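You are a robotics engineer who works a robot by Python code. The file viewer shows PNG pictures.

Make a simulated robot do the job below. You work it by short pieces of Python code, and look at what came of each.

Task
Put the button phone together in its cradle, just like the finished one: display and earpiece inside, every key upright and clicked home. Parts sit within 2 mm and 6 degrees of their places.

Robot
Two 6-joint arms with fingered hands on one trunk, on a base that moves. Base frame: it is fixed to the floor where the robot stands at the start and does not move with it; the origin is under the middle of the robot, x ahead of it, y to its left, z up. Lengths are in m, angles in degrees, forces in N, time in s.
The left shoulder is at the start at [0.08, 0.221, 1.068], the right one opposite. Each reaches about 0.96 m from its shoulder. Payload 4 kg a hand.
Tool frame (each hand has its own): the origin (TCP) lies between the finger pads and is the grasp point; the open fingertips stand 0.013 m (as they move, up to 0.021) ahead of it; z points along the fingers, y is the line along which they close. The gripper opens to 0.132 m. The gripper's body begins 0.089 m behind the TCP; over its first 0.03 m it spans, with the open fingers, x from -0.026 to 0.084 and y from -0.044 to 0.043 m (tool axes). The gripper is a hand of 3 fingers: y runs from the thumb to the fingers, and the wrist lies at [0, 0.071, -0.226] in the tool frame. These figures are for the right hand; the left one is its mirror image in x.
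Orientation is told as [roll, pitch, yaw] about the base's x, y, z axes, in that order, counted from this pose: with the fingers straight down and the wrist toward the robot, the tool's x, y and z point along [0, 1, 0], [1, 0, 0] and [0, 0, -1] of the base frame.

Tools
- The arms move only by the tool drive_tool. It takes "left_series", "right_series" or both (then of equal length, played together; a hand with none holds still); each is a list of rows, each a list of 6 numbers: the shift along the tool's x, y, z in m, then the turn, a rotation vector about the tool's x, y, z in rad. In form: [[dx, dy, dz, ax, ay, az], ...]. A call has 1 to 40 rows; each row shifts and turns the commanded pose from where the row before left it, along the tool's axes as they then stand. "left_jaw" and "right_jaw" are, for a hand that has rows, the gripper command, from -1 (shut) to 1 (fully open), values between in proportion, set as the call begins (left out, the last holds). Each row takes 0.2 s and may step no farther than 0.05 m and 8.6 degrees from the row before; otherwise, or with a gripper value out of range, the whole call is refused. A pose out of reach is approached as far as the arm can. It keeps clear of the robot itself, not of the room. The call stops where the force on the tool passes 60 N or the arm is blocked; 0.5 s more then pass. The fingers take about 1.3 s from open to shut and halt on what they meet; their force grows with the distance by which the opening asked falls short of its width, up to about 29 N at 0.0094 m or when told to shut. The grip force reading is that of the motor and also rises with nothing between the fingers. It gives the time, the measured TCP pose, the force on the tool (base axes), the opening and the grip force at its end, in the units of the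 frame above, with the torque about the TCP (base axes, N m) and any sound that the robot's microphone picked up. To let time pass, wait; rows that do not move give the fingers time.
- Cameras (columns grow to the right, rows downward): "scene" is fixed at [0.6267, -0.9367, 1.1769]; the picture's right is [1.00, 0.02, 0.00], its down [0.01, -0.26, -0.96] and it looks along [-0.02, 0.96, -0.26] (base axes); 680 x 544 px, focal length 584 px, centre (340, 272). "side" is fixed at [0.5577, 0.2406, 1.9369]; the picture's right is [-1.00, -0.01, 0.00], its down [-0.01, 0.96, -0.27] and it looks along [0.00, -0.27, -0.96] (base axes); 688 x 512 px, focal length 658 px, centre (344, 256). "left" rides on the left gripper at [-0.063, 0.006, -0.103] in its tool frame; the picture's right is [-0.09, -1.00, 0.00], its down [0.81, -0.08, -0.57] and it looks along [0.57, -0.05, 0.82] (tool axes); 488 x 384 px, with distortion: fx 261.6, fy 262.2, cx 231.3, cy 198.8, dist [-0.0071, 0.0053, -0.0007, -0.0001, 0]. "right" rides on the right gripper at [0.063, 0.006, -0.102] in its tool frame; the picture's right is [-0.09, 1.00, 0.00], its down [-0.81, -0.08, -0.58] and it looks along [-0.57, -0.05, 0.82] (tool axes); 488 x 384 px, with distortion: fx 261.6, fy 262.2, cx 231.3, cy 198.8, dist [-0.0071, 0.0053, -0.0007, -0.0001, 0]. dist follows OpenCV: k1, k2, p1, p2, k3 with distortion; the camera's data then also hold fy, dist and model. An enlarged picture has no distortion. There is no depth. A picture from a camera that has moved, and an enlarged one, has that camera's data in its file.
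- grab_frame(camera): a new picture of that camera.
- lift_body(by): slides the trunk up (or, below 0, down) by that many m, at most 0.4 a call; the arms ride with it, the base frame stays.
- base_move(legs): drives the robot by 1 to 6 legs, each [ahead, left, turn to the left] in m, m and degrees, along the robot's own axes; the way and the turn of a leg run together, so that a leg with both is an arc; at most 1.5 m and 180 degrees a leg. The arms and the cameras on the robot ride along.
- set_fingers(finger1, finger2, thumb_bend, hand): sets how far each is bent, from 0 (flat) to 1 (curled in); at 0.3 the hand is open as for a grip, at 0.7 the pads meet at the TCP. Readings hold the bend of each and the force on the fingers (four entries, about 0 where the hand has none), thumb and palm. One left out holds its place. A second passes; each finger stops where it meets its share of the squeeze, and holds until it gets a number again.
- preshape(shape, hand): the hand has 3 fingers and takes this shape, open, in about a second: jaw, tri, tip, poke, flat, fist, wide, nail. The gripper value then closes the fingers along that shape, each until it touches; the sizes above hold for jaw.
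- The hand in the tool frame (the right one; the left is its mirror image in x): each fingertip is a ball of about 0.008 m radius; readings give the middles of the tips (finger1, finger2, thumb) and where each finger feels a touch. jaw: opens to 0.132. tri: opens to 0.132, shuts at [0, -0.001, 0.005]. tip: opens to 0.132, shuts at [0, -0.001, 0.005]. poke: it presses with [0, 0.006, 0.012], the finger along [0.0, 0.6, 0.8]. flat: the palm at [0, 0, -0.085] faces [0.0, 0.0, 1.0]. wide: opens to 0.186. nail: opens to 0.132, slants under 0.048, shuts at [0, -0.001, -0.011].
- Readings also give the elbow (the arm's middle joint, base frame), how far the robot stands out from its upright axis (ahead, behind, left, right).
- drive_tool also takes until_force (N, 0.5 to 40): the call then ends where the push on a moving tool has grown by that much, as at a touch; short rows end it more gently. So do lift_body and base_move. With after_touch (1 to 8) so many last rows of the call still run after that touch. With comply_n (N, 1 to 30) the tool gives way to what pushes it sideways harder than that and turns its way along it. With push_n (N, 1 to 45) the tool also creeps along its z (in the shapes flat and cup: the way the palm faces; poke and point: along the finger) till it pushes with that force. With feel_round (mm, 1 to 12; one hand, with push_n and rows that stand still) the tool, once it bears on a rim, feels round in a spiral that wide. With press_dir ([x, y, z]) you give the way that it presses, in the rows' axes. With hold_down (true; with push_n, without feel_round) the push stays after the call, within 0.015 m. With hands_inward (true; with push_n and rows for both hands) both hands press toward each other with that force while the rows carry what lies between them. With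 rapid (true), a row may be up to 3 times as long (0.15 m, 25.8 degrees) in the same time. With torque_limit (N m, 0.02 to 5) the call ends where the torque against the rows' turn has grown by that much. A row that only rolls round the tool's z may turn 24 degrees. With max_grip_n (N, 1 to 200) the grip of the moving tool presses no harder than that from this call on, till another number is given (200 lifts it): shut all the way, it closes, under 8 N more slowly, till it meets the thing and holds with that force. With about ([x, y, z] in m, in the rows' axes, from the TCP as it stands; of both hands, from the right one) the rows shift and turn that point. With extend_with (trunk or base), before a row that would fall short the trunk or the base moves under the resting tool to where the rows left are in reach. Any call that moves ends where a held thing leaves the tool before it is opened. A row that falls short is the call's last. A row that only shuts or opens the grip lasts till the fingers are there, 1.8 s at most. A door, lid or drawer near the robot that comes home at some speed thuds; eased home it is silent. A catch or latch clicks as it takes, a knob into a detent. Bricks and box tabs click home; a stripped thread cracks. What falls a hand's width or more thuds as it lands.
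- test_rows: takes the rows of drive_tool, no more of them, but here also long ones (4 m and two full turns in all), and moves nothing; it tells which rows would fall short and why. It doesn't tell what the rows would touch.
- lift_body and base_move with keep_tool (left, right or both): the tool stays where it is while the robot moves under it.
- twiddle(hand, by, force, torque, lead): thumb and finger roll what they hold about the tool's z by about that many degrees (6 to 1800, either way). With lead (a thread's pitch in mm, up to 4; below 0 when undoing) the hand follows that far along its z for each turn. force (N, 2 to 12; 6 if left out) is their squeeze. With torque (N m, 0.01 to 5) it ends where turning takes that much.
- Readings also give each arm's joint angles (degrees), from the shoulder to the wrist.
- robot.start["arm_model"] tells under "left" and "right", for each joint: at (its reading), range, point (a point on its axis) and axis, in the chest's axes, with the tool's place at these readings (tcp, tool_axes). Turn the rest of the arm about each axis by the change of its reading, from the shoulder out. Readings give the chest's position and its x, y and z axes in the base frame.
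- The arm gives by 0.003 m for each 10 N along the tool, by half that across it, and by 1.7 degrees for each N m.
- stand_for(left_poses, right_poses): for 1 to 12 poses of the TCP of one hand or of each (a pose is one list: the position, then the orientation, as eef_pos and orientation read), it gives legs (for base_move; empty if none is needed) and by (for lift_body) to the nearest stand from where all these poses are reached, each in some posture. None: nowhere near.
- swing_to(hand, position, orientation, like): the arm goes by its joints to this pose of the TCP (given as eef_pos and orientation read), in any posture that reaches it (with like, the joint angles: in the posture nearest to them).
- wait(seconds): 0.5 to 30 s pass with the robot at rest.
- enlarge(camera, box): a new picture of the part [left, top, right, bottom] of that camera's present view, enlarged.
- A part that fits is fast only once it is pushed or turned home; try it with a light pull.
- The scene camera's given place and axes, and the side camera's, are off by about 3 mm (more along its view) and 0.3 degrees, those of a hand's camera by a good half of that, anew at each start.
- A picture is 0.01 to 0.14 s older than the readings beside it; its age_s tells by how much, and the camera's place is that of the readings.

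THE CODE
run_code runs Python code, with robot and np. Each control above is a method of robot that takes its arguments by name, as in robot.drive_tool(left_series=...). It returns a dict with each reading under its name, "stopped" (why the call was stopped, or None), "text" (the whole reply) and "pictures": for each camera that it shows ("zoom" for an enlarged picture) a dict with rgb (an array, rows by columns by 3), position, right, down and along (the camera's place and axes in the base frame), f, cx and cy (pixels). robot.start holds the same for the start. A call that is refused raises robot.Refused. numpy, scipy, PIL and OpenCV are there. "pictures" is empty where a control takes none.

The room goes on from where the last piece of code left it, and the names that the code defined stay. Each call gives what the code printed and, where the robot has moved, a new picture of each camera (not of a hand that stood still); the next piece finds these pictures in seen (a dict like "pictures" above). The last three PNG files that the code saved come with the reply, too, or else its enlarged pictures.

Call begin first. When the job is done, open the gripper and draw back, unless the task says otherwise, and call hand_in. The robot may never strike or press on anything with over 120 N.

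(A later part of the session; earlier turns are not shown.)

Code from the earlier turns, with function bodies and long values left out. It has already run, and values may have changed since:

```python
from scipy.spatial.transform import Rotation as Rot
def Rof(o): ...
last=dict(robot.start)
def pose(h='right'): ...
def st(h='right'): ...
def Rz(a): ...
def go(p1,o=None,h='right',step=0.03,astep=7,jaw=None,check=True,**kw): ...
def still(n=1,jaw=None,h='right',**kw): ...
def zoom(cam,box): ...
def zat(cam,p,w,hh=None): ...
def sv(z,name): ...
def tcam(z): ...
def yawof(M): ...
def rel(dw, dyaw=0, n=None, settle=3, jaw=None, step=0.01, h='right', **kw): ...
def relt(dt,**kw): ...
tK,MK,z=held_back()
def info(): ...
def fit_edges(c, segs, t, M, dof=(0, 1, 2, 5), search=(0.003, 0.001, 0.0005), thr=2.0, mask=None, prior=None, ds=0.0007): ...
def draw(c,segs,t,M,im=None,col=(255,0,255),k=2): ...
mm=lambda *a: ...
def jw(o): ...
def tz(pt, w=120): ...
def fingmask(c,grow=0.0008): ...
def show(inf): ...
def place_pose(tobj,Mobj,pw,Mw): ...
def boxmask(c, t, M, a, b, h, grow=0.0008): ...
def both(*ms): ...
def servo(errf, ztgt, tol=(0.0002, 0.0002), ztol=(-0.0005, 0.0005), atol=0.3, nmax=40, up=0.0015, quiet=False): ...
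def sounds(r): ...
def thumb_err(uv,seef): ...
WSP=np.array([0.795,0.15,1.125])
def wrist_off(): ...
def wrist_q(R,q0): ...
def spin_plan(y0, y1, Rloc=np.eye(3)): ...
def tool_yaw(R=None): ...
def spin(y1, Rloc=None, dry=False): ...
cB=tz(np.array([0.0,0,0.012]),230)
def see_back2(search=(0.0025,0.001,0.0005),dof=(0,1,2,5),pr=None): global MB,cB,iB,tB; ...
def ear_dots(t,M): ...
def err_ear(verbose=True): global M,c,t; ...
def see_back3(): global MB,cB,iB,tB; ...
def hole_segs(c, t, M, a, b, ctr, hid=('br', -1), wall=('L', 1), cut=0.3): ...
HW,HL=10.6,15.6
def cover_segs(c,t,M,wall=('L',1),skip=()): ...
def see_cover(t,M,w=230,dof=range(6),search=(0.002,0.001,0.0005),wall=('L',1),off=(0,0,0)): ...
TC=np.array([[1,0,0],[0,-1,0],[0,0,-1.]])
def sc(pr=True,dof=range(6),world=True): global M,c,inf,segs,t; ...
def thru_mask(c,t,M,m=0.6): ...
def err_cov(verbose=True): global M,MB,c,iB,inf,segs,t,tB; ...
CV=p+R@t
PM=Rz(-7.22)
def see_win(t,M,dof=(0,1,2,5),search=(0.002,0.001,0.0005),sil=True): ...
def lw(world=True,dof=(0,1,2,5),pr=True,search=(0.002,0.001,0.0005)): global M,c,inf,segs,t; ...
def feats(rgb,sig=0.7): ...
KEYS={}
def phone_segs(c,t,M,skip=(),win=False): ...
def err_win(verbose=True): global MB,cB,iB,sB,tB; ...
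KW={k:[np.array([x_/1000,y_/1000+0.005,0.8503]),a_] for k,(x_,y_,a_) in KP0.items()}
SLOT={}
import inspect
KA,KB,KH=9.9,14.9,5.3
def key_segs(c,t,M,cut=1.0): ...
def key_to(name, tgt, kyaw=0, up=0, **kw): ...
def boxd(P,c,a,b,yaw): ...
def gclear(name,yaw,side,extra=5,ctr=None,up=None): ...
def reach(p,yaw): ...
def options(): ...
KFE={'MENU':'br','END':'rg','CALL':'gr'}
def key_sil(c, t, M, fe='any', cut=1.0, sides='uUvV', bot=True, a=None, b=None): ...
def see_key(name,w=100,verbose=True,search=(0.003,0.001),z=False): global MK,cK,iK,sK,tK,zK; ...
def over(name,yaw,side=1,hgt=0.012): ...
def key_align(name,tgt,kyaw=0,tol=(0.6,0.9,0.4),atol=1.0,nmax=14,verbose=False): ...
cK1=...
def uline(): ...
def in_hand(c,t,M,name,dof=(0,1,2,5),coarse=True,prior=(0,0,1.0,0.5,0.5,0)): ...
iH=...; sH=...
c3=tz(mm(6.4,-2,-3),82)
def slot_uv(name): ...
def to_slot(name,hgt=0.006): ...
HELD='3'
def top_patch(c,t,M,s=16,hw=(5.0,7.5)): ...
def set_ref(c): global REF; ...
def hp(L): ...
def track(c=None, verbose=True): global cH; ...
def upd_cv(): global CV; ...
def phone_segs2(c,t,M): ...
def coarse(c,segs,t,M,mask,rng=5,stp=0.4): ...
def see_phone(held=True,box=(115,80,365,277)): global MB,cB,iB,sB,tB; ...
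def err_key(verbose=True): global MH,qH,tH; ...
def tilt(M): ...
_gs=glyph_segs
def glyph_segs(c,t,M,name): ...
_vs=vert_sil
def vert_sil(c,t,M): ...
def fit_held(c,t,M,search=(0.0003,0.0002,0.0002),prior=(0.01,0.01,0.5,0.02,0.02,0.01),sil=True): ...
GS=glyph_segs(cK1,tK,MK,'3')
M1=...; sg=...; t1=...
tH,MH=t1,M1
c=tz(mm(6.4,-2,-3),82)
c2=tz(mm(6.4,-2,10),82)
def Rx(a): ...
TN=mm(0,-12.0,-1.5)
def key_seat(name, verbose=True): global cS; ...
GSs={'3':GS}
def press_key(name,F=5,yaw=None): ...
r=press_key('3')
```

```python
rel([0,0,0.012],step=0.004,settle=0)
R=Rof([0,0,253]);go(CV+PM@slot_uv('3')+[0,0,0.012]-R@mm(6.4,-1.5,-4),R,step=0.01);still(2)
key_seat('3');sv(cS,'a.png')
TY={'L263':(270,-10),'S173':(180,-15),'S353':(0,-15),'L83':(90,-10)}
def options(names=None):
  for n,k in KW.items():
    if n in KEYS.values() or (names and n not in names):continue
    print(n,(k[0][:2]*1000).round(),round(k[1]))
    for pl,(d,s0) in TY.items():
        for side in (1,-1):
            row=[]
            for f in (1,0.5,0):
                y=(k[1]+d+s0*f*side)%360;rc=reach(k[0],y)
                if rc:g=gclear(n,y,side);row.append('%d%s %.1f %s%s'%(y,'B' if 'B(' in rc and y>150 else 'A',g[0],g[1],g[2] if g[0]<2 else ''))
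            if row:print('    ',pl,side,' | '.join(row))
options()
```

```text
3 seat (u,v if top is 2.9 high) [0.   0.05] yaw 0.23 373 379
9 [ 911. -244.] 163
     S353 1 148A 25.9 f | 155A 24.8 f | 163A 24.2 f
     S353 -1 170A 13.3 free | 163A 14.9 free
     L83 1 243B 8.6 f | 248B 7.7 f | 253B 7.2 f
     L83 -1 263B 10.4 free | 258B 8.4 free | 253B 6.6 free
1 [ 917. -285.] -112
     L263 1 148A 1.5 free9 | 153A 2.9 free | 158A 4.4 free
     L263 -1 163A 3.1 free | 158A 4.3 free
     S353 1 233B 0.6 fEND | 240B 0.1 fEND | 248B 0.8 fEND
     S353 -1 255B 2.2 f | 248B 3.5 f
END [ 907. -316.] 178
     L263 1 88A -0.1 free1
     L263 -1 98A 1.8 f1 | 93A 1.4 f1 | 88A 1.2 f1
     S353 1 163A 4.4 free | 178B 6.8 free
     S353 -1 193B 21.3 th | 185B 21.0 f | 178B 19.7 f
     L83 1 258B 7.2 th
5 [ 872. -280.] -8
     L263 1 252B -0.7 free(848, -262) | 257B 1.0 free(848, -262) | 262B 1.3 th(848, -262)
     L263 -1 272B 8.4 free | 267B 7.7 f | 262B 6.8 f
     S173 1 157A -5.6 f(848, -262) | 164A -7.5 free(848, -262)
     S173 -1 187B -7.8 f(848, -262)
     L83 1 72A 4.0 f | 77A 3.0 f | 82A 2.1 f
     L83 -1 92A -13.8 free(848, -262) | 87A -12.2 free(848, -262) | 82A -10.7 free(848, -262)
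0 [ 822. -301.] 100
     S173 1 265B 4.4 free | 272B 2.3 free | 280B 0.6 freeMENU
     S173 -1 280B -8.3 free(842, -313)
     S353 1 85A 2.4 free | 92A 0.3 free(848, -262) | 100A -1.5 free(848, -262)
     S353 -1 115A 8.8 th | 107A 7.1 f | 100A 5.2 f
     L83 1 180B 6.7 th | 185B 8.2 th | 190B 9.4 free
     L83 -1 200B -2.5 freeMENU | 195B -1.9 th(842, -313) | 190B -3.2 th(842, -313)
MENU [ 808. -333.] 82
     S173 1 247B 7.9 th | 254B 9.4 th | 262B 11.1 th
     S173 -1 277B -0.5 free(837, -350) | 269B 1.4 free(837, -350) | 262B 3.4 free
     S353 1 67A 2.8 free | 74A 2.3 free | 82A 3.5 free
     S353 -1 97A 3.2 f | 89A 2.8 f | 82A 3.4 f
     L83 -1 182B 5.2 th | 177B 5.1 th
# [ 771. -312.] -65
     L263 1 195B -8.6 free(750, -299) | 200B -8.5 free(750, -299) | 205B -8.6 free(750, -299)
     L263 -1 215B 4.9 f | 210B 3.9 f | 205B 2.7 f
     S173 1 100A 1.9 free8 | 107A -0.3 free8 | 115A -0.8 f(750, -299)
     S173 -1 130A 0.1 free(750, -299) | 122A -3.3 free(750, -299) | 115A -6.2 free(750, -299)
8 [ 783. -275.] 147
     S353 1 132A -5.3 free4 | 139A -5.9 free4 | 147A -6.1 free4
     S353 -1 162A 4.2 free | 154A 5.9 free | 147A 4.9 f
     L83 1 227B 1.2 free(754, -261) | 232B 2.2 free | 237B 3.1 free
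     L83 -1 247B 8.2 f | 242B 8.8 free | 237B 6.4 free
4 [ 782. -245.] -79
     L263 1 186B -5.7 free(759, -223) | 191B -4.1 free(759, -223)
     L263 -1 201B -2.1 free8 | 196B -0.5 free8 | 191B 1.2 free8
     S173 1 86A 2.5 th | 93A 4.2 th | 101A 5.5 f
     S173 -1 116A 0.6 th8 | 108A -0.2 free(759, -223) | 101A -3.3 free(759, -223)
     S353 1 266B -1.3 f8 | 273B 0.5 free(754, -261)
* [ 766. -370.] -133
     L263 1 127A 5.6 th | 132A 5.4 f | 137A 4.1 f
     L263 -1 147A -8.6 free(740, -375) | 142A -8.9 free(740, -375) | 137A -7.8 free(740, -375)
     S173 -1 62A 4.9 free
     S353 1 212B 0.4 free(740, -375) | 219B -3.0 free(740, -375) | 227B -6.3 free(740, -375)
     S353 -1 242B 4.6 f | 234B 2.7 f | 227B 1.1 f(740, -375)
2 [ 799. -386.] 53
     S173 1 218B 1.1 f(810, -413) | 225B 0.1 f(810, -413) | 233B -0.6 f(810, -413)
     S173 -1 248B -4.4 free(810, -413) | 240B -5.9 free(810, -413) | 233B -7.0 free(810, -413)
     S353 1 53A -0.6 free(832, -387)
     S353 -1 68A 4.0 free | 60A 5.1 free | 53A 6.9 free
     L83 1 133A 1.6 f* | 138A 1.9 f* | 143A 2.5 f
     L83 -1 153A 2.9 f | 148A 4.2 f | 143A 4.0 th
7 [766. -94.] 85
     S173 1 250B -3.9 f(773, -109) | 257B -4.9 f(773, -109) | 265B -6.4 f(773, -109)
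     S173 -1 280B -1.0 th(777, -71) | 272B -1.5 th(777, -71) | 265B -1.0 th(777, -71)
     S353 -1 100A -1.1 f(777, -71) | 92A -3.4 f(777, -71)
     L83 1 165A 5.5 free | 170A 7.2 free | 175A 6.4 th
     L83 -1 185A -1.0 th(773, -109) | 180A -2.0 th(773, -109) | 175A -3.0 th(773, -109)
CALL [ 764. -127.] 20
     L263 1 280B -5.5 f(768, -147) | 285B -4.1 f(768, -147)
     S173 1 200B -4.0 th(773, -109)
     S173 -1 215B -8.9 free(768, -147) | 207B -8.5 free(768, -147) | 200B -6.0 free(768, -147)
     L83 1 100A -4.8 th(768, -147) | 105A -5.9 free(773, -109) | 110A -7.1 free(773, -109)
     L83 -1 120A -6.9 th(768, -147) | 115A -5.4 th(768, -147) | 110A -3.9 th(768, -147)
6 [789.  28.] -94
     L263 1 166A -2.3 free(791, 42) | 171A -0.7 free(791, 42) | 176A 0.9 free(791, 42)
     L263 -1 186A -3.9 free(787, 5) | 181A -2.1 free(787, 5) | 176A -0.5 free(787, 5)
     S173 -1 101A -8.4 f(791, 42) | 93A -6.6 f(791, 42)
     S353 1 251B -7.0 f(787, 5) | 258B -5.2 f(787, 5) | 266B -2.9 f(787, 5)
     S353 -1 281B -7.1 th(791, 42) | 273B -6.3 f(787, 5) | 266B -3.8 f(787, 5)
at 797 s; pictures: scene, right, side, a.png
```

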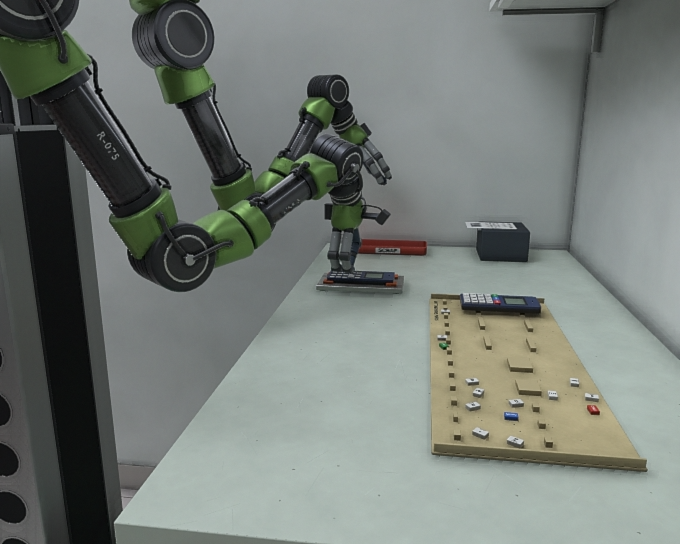

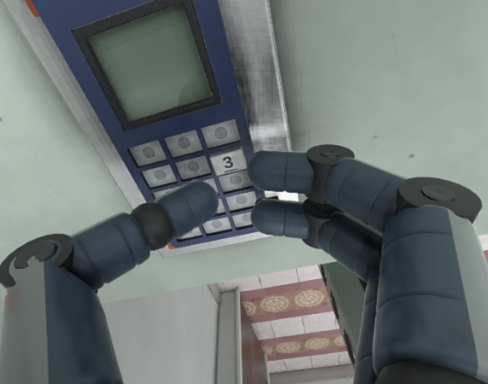

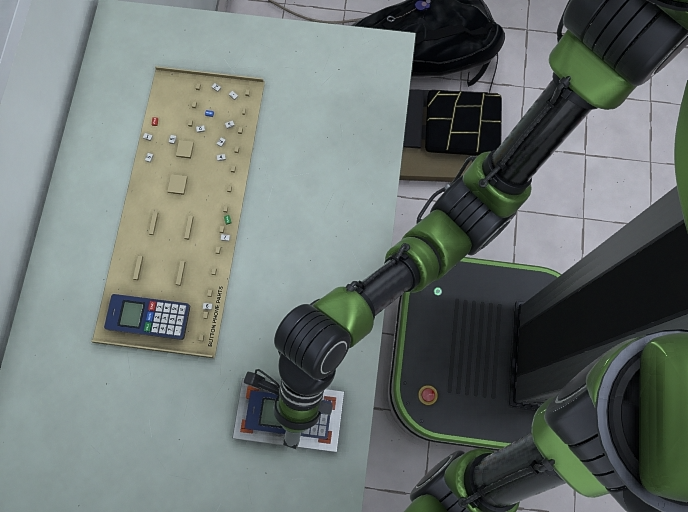

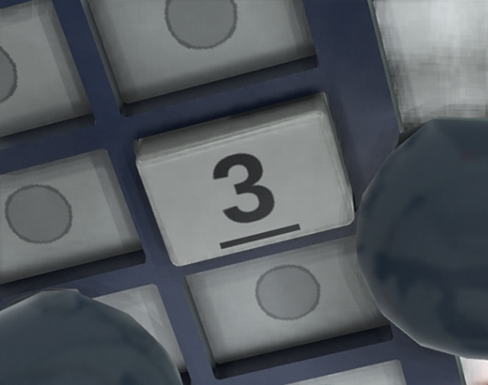

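```python
src=inspect.getsource(_gs).replace("def glyph_segs","def _gs").replace("n,'L',sg)","n,'I',sg)").replace("feats(c['rgb'])['L']","feats(c['rgb'])['I']").replace("g.max()>5","g.max()>2.5")
exec(src)
def see_key(name,w=100,verbose=True,z=True):
    global cK,tK,MK,iK,sK
    p,R=pose();k=KW[name];tK,MK=R.T@(k[0]-p),R.T@Rz(k[1])
    cK=tz(tK,w);mk=fingmask(cK,0.0005)
    if name in GSs:
        tK=coarse(cK,GSs[name]+key_sil(cK,tK,MK,'any',cut=0.2),tK,MK,mk,rng=4,stp=0.2)
        tK,MK,iK=fit_edges(cK,GSs[name]+key_sil(cK,tK,MK,'any',cut=0.2),tK,MK,dof=(0,1,5),search=(0.0005,0.0003),mask=mk,thr=2,ds=0.0003)
    else:
        tK,MK,iK=fit_edges(cK,key_sil(cK,tK,MK,KFE.get(name,'br')),tK,MK,dof=(0,1,5),search=(0.004,0.002,0.001),mask=mk,thr=2,ds=0.0004)
    sK=key_sil(cK,tK,MK,'any',cut=0.5)
    tK,MK,iK=fit_edges(cK,sK+GSs.get(name,[]),tK,MK,dof=(0,1,2,5),search=(0.0004,0.0003),mask=mk,thr=2.5,ds=0.0002)
    iK['N']=iK['n'];iK['per']={a:b for a,b in iK['per'].items() if a<4};iK['dz']=round(float((p+R@tK-k[0])[2])*1000,2)
    if verbose:print(name,'tool',(tK*1000).round(2),'yaw',round(yawof(MK),2),show(iK))
    assert iK['inl']>0.8*iK['n'] and iK['n']>80 and abs(iK['dz'])<2.2,('bad key fit',show(iK))
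    KW[name]=[np.r_[(p+R@tK)[:2],k[0][2]],yawof(R@MK)]
    return tK,MK
def approach(name,d,yaw,side=1,op=0.014):
    # d: 270/180/0/90 grip type; yaw: tool yaw wanted for the key as mapped
    global KY,SIDE,GT
    KY=yawof(Rof([0,0,yaw]).T@Rz(KW[name][1]));SIDE=side;GT=d
    if abs(last['right_opening']-op)>0.001:still(1,jaw=jw(op),max_grip_n=200)
    over(name,yaw,side,hgt=0.014);see_key(name)
    if name not in GSs:
        GSs[name]=glyph_segs(cK,tK,MK,name);print('glyph points',len(GSs[name]))
    a=draw(cK,sK,tK,MK,k=1)
    key_to(name,mm(6.4*side,-1.5,1.0),KY);see_key(name,verbose=False)
    key_to(name,mm(6.4*side,-1.5,-4.0),KY)
    ok=key_align(name,mm(6.4*side,-1.3,-4.75),KY,tol=(0.7,0.9,0.35),atol=1.5);info()
    sv(np.hstack([a,draw(cK,sK,tK,MK,k=1)]),'a.png');return ok
approach('#',270,212,side=-1)
```

```text
# tool [-3.39 -0.97 10.59] yaw 9.01 {'n': 187, 'N': 187, 'med': 0.06, 'inl': 187, 'per': {0: (0.0, 61), 1: (0.0, 61), 2: (-0.01, 29), 3: (0.0, 36)}, 'dz': -0.71}
glyph points 185
# aligned 1 [-6.41 -1.75 -4.94] 6.7 inl 525 526 touch None F [-0.02, 0.04, -0.05]
  tips [[11.8, 15.1, -10.1], [-11.6, 15.0, -9.8], [0.0, -16.0, -12.0]] touch [] F [-0.02, 0.04, -0.05] ff [0.1, 0.0, 0.1, 0.0, 0.1, 0.0] open 0.0141
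at 808 s; pictures: scene, right, side, a.png
```

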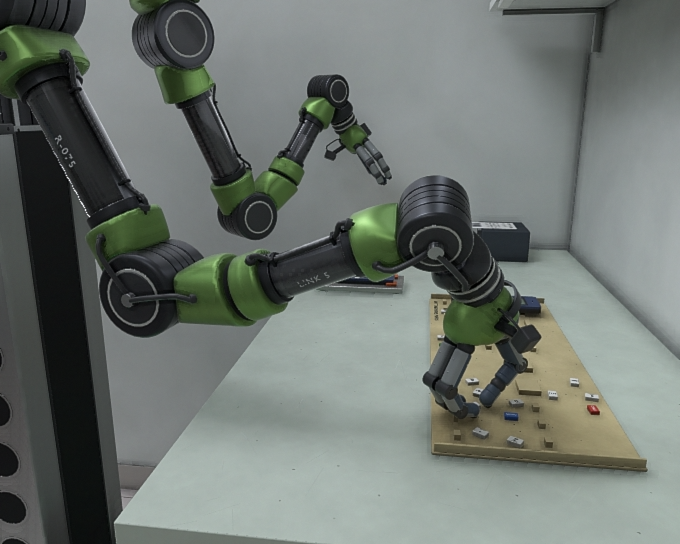

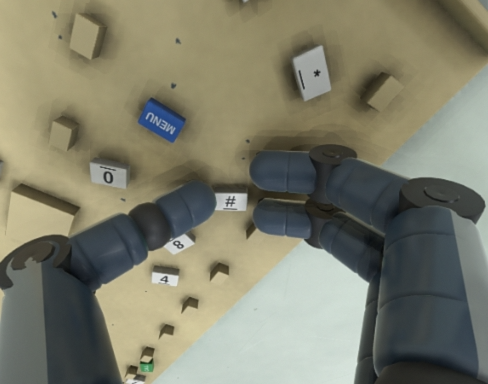

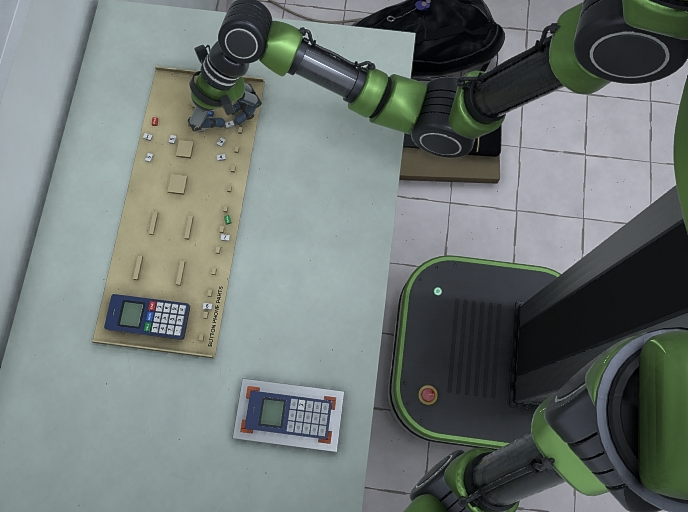

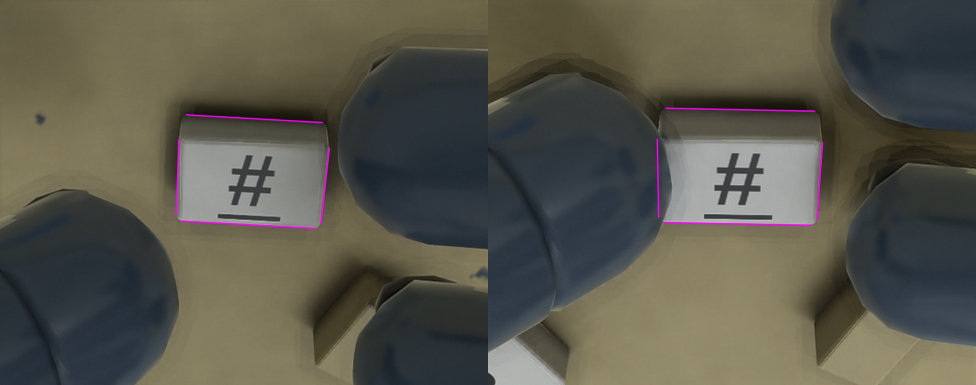

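```python
def fit_held(c,t,M,name,wide=False,zp=1.0):
    G_=GSs[name];mk=fingmask(c,0.0004)
    if wide:
        best=None
        for da in range(-20,21,4):
            M1=M@Rz(da);t1=coarse(c,G_,t,M1,mk,rng=3,stp=0.2)
            t1,M1,i1=fit_edges(c,G_,t1,M1,dof=(0,1,5),search=(0.0003,),mask=mk,thr=4,ds=0.00025)
            if best is None or i1['inl']>best[2]['inl']:best=(t1,M1,i1)
        t,M=best[:2]
    else: t=coarse(c,G_,t,M,mk,rng=0.8,stp=0.1)
    pr=(0.01,0.01,zp,0.02,0.02,0.01)
    t,M,i_=fit_edges(c,G_,t,M,dof=range(6),search=(0.0003,0.0002),mask=mk,thr=4,ds=0.00025,prior=(0.01,0.01,3,0.1,0.1,0.01))
    sg=key_sil(c,t,M,'any',cut=0.2)+vert_sil(c,t,M)
    t,M,i_=fit_edges(c,G_+sg,t,M,dof=range(6),search=(0.0002,0.0002),mask=mk,thr=4,ds=0.00025,prior=pr)
    return t,M,i_,sg
def held(wide=False,verbose=True):
    global tH,MH,iH,sH,cH
    cH=tz(tH,82);tH,MH,iH,sH=fit_held(cH,tH,MH,HELD,wide)
    if verbose:print(' held',HELD,(tH*1000).round(2),tilt(MH),'fit',iH['inl'],iH['n'],iH['med'],'ff',last['right_finger forces'],'open',last['right_opening'])
def gripped():
    f=last['right_finger forces'];return f[4]>0.8 and f[0 if SIDE>0 else 1]>0.8
def grab(name):
    global HELD,tH,MH
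    HELD=name;tH,MH=tK.copy(),MK.copy()
    r=still(6,jaw=jw(0.003) if GT%180 else -1,max_grip_n=4);info();held(True);a=draw(cH,sH,tH,MH,k=1)
    assert gripped(),'no grip'
    rel([0,0,0.004],step=0.001,settle=1);held();b=draw(cH,sH,tH,MH,k=1);sv(np.hstack([a,b]),'b.png')
    assert gripped(),'lost'
    rel([0,0,0.01],step=0.003,settle=0)
grab('#');info()
```

```text
tips [[11.9, 7.9, -11.9], [-12.2, 10.8, -11.2], [-0.3, -10.5, -11.2]] touch [None, [-6.8, 6.3, -3.2], [-5.2, -9.4, -2.6]] F [0.0, 0.27, 0.09] ff [0.0, 2.6, 0.0, 0.0, 2.8, 0.0] open 0.0052
 held # [-6.46 -1.08 -5.24] [12.96  3.15  0.13] fit 256 256 0.06 ff [0.0, 2.6, 0.0, 0.0, 2.8, 0.0] open 0.0052
 held # [-6.42 -1.09 -5.28] [13.    3.28  0.28] fit 250 255 0.08 ff [0.0, 2.6, 0.1, 0.0, 2.6, 0.0] open 0.0052
  tips [[11.9, 7.9, -11.9], [-12.2, 10.8, -11.2], [-0.3, -10.5, -11.2]] touch [None, [-7.6, 6.1, -3.6], [-5.4, -9.8, -2.9]] F None ff [0.1, 2.7, 0.1, 0.1, 2.5, 0.0] open 0.0052
at 812 s; pictures: scene, right, side, b.png
```

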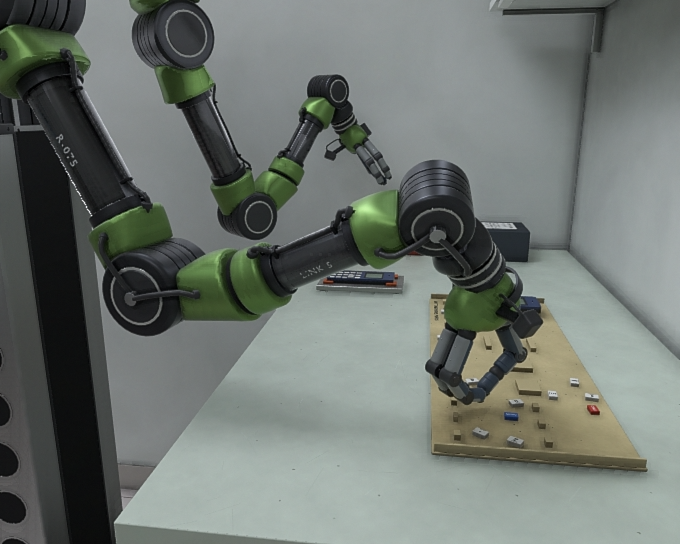

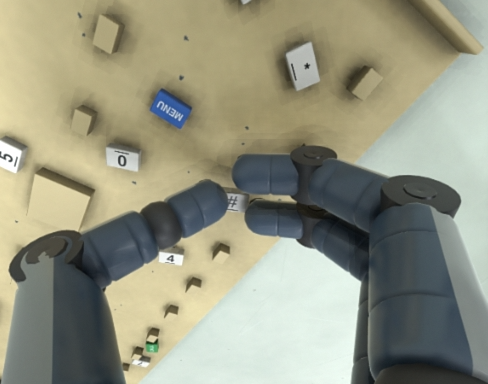

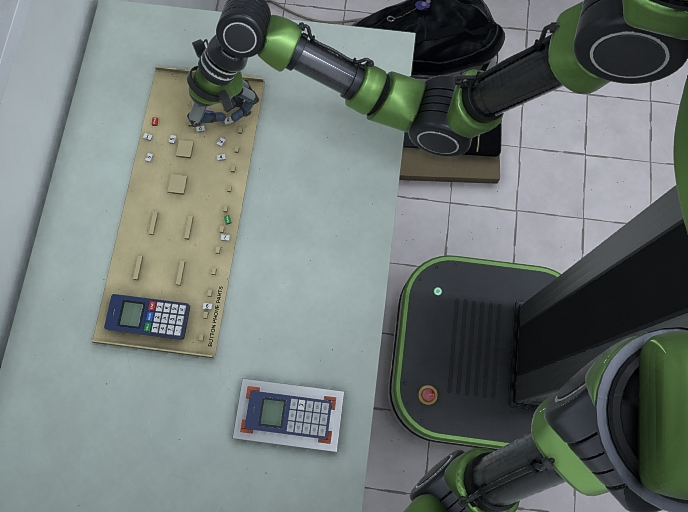

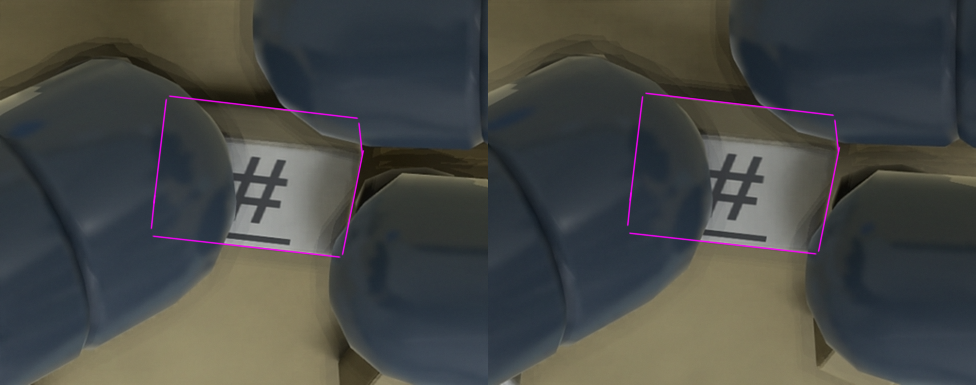

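```python
KZ=2.9
def phone_segs2(c,t,M):
    S_=[]
    for i in range(-2,3):
        for j in (-1,0,1):
            if (i,j) not in KEYS:S_+=hole_segs(c,t,M,HW,HL,(-31.25+12.6*i,17.6*j),hid=('I',1),wall=None,cut=0.6)
            elif KEYS[(i,j)] not in LOOSE:
                n=KEYS[(i,j)];o=slot_uv(n)+mm(0,0,KZ);S_+=[(a+o,b+o,nv,fe,sg) for a,b,nv,fe,sg in GSs[n][::4]]
    return S_
LOOSE=set()
def keysmask(c,t,M):
    ms=[boxmask(c,t+M@(slot_uv(n)+mm(0,0,KZ)),M,KA,KB,KZ,grow=0.0004) for n in KEYS.values()]
    def m(Pw,uv):
        ok=np.ones(len(Pw),bool);low=((Pw-t)@M[:,2])<0.0014
        if low.any():
            for q in ms:ok[low]&=q(Pw[low],uv[low])
        return ok
    return m
def see_phone(held=True,box=(130,90,340,255)):
    global tB,MB,iB,cB,sB
    cB=tcam(zoom('right',box));p,R=pose();tB,MB=R.T@(CV-p),R.T@PM;sB=phone_segs2(cB,tB,MB)
    mk=both(fingmask(cB,0.0015),boxmask(cB,tH,MH,KA,KB,KH)) if held else fingmask(cB,0.0015)
    tB=coarse(cB,sB,tB,MB,mk,rng=5,stp=0.3);sB=phone_segs2(cB,tB,MB);mk=both(mk,keysmask(cB,tB,MB))
    tB,MB,iB=fit_edges(cB,sB,tB,MB,search=(0.0007,0.0005,0.0004),mask=mk,thr=4,prior=(0.01,0.01,0.3,0.01,0.01,0.01))
    return tB,MB
def err_key(verbose=True):
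    held(verbose=verbose);see_phone()
    Mr=MB.T@MH;c0=MB.T@(tH-tB)-slot_uv(HELD);e=c0-Mr[:,2]*KH*0.00075
    e[2]=c0[2]-KH/1000*Mr[2,2]-(abs(Mr[2,0])*(KA-1.4)+abs(Mr[2,1])*(KB-1.4))/2000*0.6
    ang=np.degrees(Rot.from_matrix(Mr).as_rotvec())
    if verbose:print(' err',(e*1000).round(2),ang.round(2),'fit',iB['inl'],iB['n'],iB['med'],'F',last.get('right_mean force'),'CVest',(pose()[0]+pose()[1]@tB).round(4))
    assert iH['inl']>0.8*iH['n'] and iH['n']>80 and iB['inl']>0.75*iB['n'] and iB['n']>60,('bad fit',iH['inl'],iH['n'],iB['inl'],iB['n'])
    assert gripped(),'lost'
    return e,ang
def to_slot(name,hgt=0.005):
    Mf=TC@Rz(-yawof(MH)) # level key with the same yaw in the hand
    p1,R1=place_pose(tH,Mf,CV+PM@slot_uv(name)+[0,0,KH/1000+hgt],PM)
    p0=pose()[0]
    if p0[2]<0.89:rel([0,0,0.893-p0[2]],settle=0)
    go(np.r_[p1[:2],0.895],R1,step=0.03);go(p1,R1,step=0.008);still(1)
def view_key(fn='a.png'):
    im=draw(cH,phone_segs(cH,tB,MB),tB,MB,k=1);im=draw(cH,sH,tH,MH,im=im,col=(0,255,0),k=1);sv(np.hstack([im,draw(cB,[s for s in sB if np.linalg.norm(s[1]-s[0])>0.002],tB,MB,k=1)]),fn)
print(yawof(TC@Rz(-yawof(MH))),yawof(MH))
to_slot('#');st();e,ang=err_key();view_key()
```

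```text
12.99687330365632 12.99687330365632
t=818.9 right pos [0.598, 0.195, 0.8676] ori [0.0, 0.2, -84.3] F [-0.1, 0.4, 0.2] open 0.0052 grip 4.6 q [-49.3, 21.3, 0.0, 94.5, 31.3, -89.2, 133.4] stopped None
 held # [-6.37 -1.16 -5.23] [12.37  4.1   0.21] fit 242 247 0.13 ff [0.1, 2.3, 0.0, 0.0, 2.2, 0.0] open 0.0052
 err [1.77 1.44 3.92] [-0.49  4.09  0.51] fit 273 276 0.09 F [-0.17, 0.48, 0.18] CVest [0.6475 0.2047 0.8634]
at 819 s; pictures: scene, right, side, a.png
```

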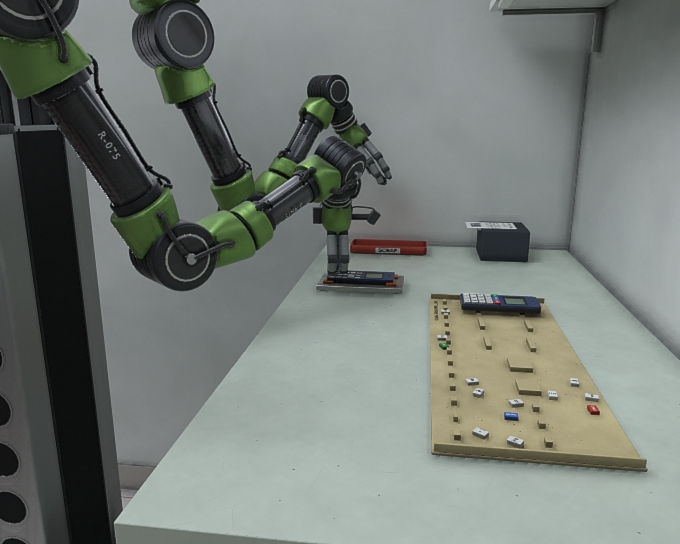

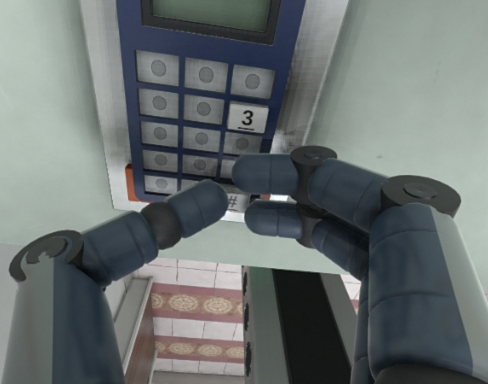

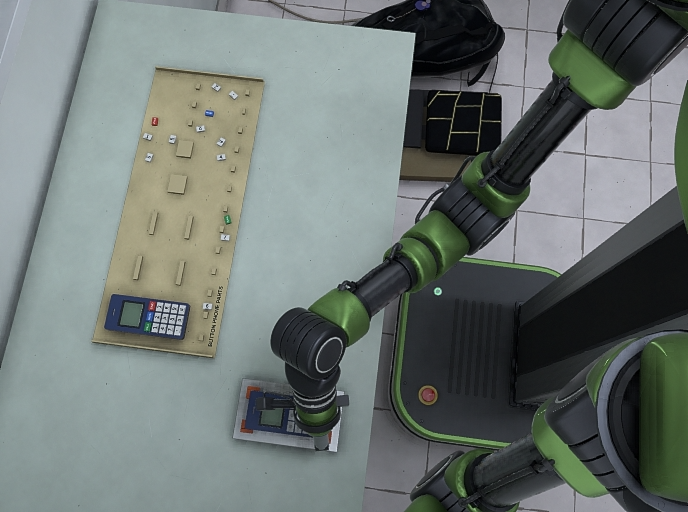

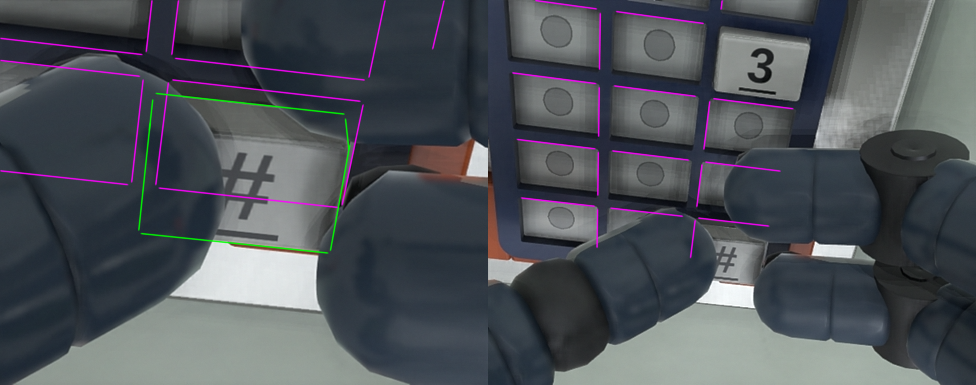

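```python
def drop_key(zt=0.0008,tol=0.0003):
    name=HELD
    ok=servo(err_key,zt,tol=(tol,tol),ztol=(-0.0016,0.0005),atol=0.8,nmax=30,up=0.0015)
    err_key();view_key('a.png')
    if not ok:return False
    r=still(4,jaw=jw(0.012));c=tz(tH,82)
    rel([0,0,0.008],step=0.003,settle=1,max_grip_n=200);KEYS[SLOT[name]]=name;LOOSE.add(name)
    e=key_seat(name);sv(np.hstack([c['rgb'],cS['rgb']]),'b.png');upd_cv();return e
drop_key()
```

```text
aligned after 7 [[0.13, -1.06, 2.11, 0.38], [-0.14, 0.53, 1.42, 0.38], [0.15, 0.13, 0.94, -0.12]]
 held # [-6.18 -1.04 -5.13] [12.03  5.99  0.37] fit 321 321 0.1 ff [0.0, 3.3, 0.0, 0.0, 3.3, 0.0] open 0.0046
 err [0.16 0.13 0.95] [-0.8   6.06 -0.11] fit 298 301 0.08 F [-0.02, 0.09, -0.14] CVest [0.6481 0.2031 0.8635]
# seat (u,v if top is 2.9 high) [-0.08  0.31] yaw -0.13 433 449
CV [0.6495 0.2025 0.8622]
at 833 s; pictures: scene, right, side, a.png, b.png
```

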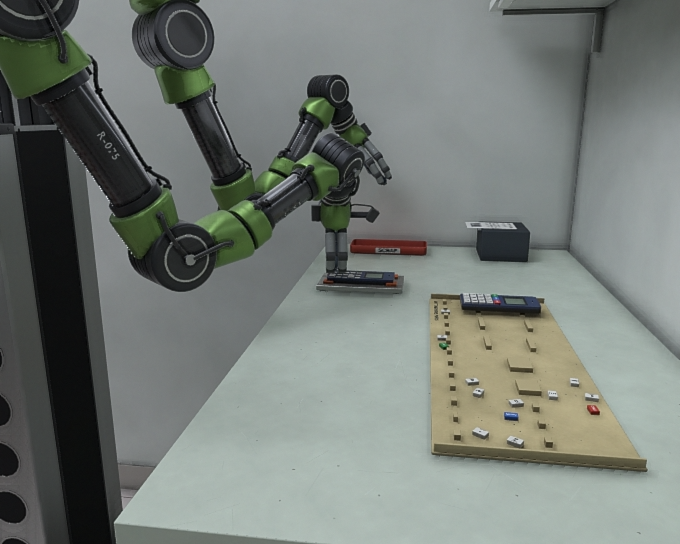

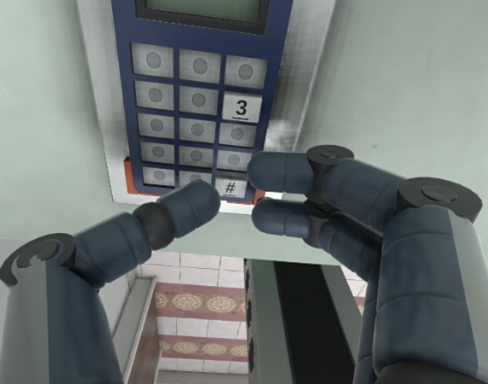

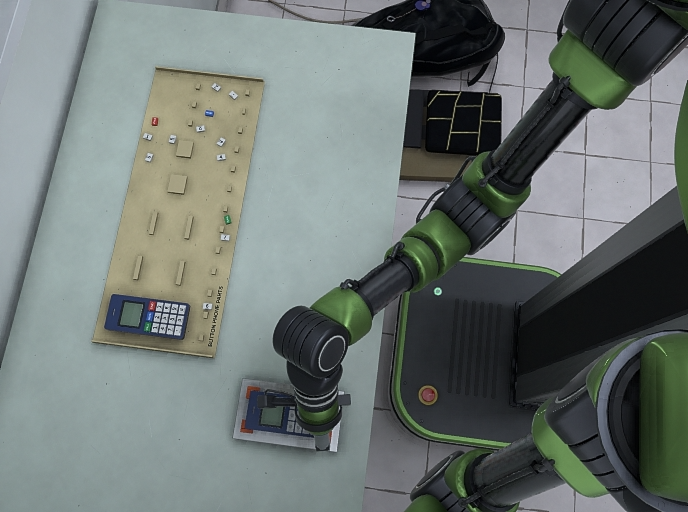

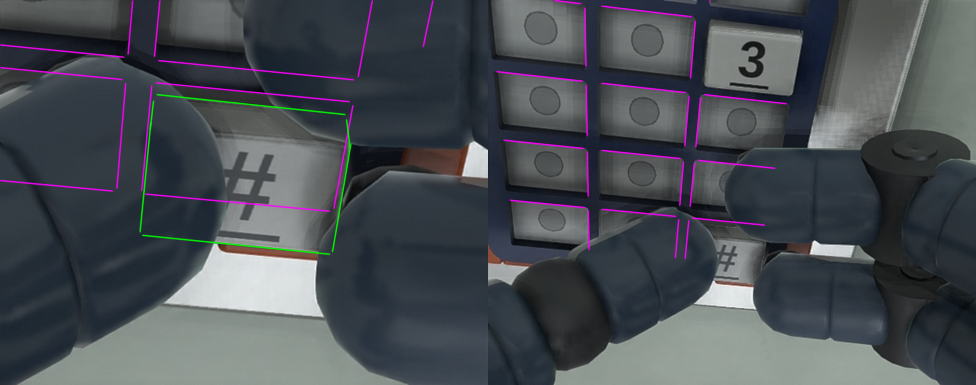

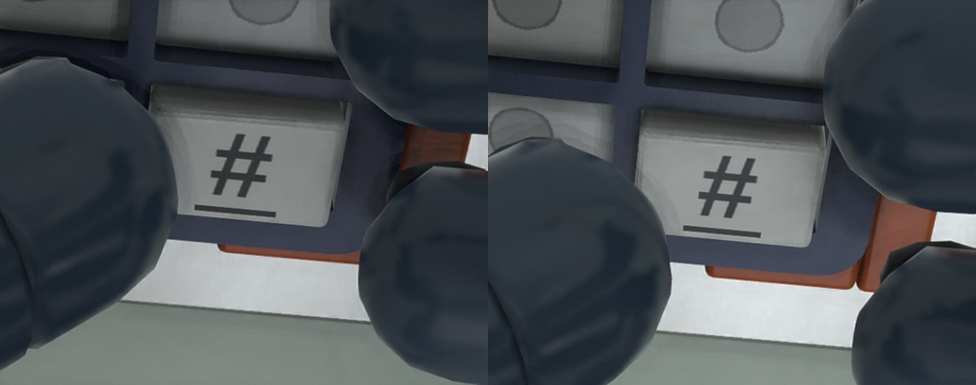

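```python
SNAP={'3':True}
def finish_key(name,F=5):
    r=press_key(name,F);SNAP[name]='heard: snap' in r['text']
    rel([0,0,0.008],step=0.004,settle=0)
    R=Rof([0,0,tool_yaw()]);go(CV+PM@slot_uv(name)+[0,0,0.014]-R@mm(6.4,-1.5,-4),R,step=0.01);still(1)
    e=key_seat(name)
    if SNAP[name]:LOOSE.discard(name)
    sv(np.hstack([cS['rgb'],cB['rgb']]),'c.png');print(name,'snap',SNAP[name])
CV=np.array([0.6483,0.2031,0.8634])
finish_key('#')
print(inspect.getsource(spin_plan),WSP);spin(150,dry=True)
```

```text
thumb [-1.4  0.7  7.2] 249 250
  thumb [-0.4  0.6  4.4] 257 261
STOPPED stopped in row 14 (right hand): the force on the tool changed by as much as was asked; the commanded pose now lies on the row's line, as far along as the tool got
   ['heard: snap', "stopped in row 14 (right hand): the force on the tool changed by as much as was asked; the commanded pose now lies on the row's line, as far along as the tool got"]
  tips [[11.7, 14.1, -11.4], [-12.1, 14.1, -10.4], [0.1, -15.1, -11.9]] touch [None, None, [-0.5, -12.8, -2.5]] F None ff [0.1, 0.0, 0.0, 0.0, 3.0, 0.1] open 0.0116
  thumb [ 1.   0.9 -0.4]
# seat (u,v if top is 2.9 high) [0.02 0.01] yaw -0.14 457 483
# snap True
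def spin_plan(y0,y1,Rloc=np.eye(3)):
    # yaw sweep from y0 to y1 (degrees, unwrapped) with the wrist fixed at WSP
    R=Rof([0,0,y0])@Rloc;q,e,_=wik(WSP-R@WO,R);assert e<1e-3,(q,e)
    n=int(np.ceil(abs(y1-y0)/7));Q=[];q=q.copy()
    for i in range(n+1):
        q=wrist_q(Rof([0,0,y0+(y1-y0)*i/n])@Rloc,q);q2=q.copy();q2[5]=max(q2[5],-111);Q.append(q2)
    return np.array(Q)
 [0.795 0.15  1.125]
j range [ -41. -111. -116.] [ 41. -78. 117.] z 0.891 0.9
at 841 s; pictures: scene, right, side, c.png
```

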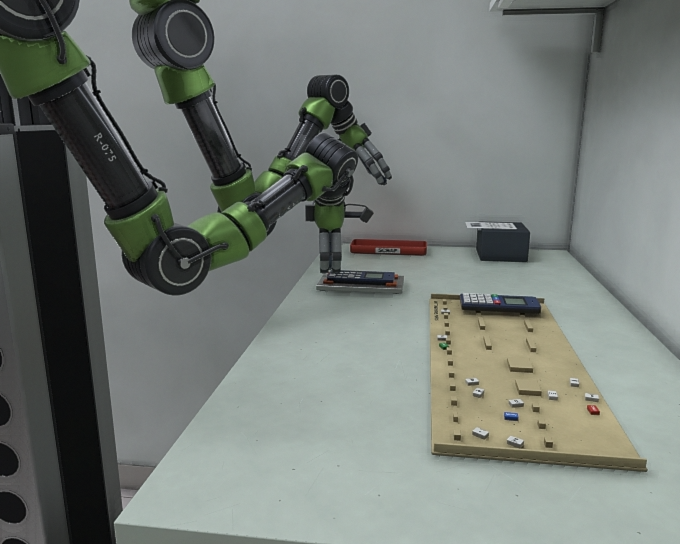

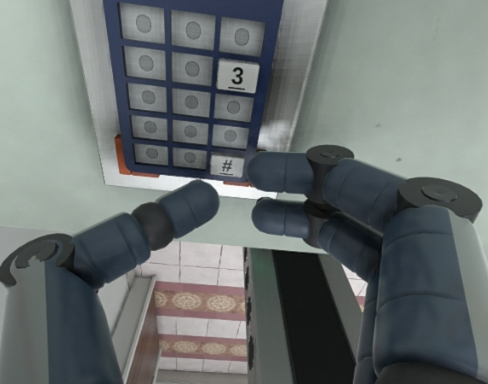

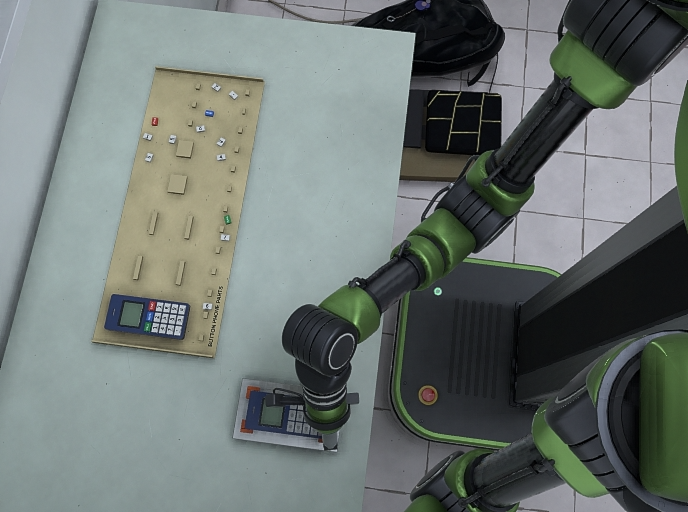

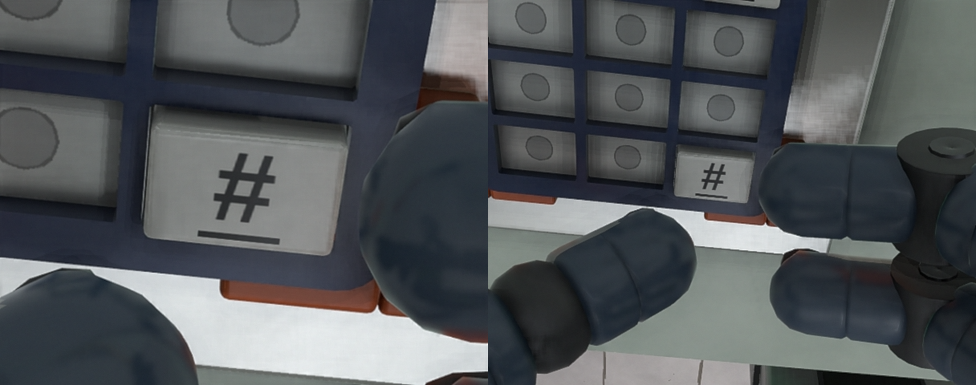

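```python
if approach('9',90,245,side=1): grab('9')
```

```text
9 tool [7.3  2.01 9.93] yaw 171.94 {'n': 163, 'N': 163, 'med': 0.08, 'inl': 163, 'per': {0: (0.01, 61), 1: (0.01, 48), 2: (-0.01, 36), 3: (-0.01, 18)}, 'dz': 1.01}
glyph points 156
9 aligned 6 [ 6.5  -2.18 -4.88] 172.02 inl 497 497 touch None F [-0.28, -0.02, -0.07]
  tips [[13.3, 14.8, -10.9], [-12.1, 14.1, -10.4], [0.0, -16.0, -11.9]] touch [] F [-0.28, -0.02, -0.07] ff [0.0, 0.0, 0.1, 0.0, 0.1, 0.0] open 0.0132
  tips [[11.8, 11.2, -10.1], [-11.7, 8.8, -12.1], [-0.2, -10.9, -12.6]] touch [[6.4, 6.1, -3.9], None, [5.6, -9.4, -2.8]] F [0.12, -0.12, 0.18] ff [2.4, 0.0, 0.0, 0.0, 2.4, 0.0] open 0.0056
 held 9 [ 6.72 -0.94 -4.97] [168.78  -0.35   0.92] fit 414 414 0.05 ff [2.4, 0.0, 0.0, 0.0, 2.4, 0.0] open 0.0056
 held 9 [ 6.76 -0.89 -5.  ] [168.78  -1.38   1.67] fit 413 413 0.05 ff [2.1, 0.0, 0.0, 0.1, 2.2, 0.0] open 0.0056
at 864 s; pictures: scene, right, side, a.png, b.png
```

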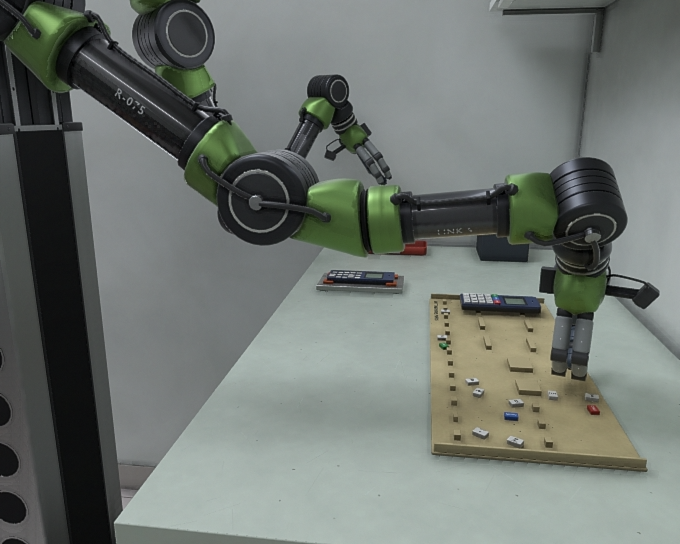

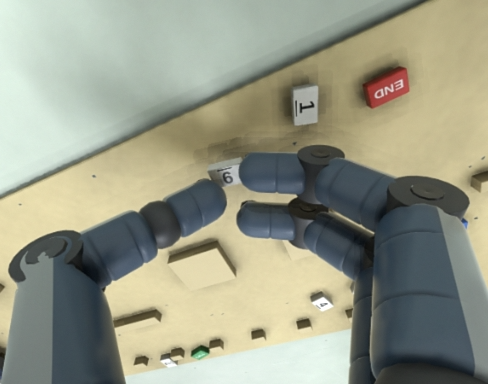

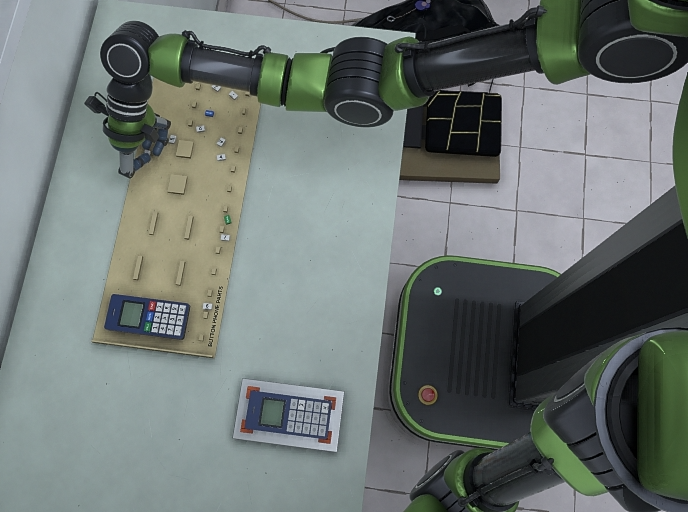

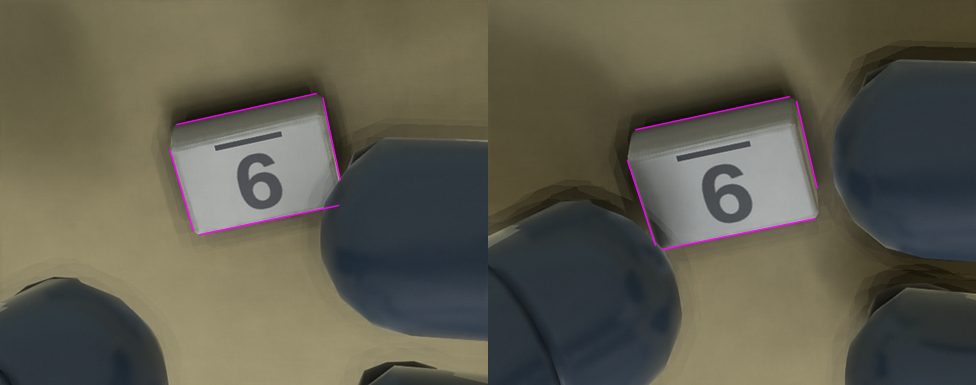

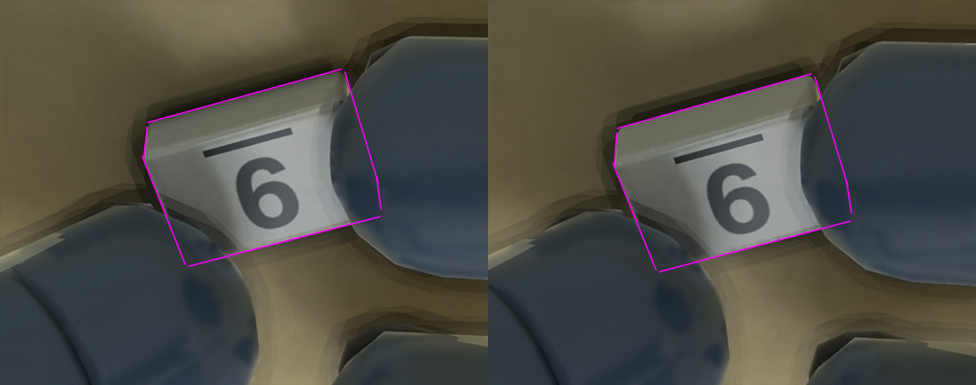

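```python
TZ=0.8473
def up_to(z=0.895):
    p=pose()[0]
    if p[2]<z-0.003:rel([0,0,z-p[2]],step=0.015,settle=0)
def set_down(xy,yaw):
    name=HELD;R=Rof([0,0,yaw]);pk=np.r_[xy,TZ];up_to(0.885)
    go(pk+[0,0,0.04]-R@tH,R);go(pk+[0,0,0.004]-R@tH,R,step=0.01);held()
    r=rel([0,0,-0.007],step=0.0008,settle=0,until_force=1.2);p,R=pose();print('  key top z',(p+R@tH)[2].round(4))
    held();KW[name]=[np.r_[(p+R@tH)[:2],TZ],yawof(R@MH)]
    still(4,jaw=jw(0.014));rel([0,0,0.012],step=0.004,settle=1,max_grip_n=200)
    see_key(name);print(name,KW[name]);sv(draw(cK,sK,tK,MK,k=1),'c.png')
up_to();spin(130);st();held()
set_down((0.70,-0.05),105)
```

```text
j range [ -40. -111. -100.] [ 40. -76. 121.] z 0.891 0.899
t=879.1 right pos [0.8399, 0.0951, 0.8997] ori [0.0, -0.2, 129.9] F [-0.8, 0.0, 0.1] open 0.0038 grip 3.0 q [-40.0, 52.1, 0.0, 46.4, -39.4, -92.0, -100.7] stopped None
 held 9 [ 6.59 -1.36 -4.12] [170.01  -3.87  -2.31] fit 419 422 0.15 ff [1.7, 0.0, 0.0, 0.1, 1.8, 0.1] open 0.0038
Traceback (most recent call last):
  File "code126", line 13, in <module>
    set_down((0.70,-0.05),105)
    ~~~~~~~~^^^^^^^^^^^^^^^^^^
  File "code126", line 7, in set_down
    go(pk+[0,0,0.04]-R@tH,R);go(pk+[0,0,0.004]-R@tH,R,step=0.01);held()
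    ~~^^^^^^^^^^^^^^^^^^^^^^
  File "code22", line 17, in go
    if not ok: raise RuntimeError(msg)
               ^^^^^^^^^^^^^^^^^^^^^^^
RuntimeError: ik fail at 5/5 q=[ -34.   22.    0.   94.  -45. -115. -100.] e=0.0117
at 879 s; pictures: scene, right, side, 1502_zoom.png
```

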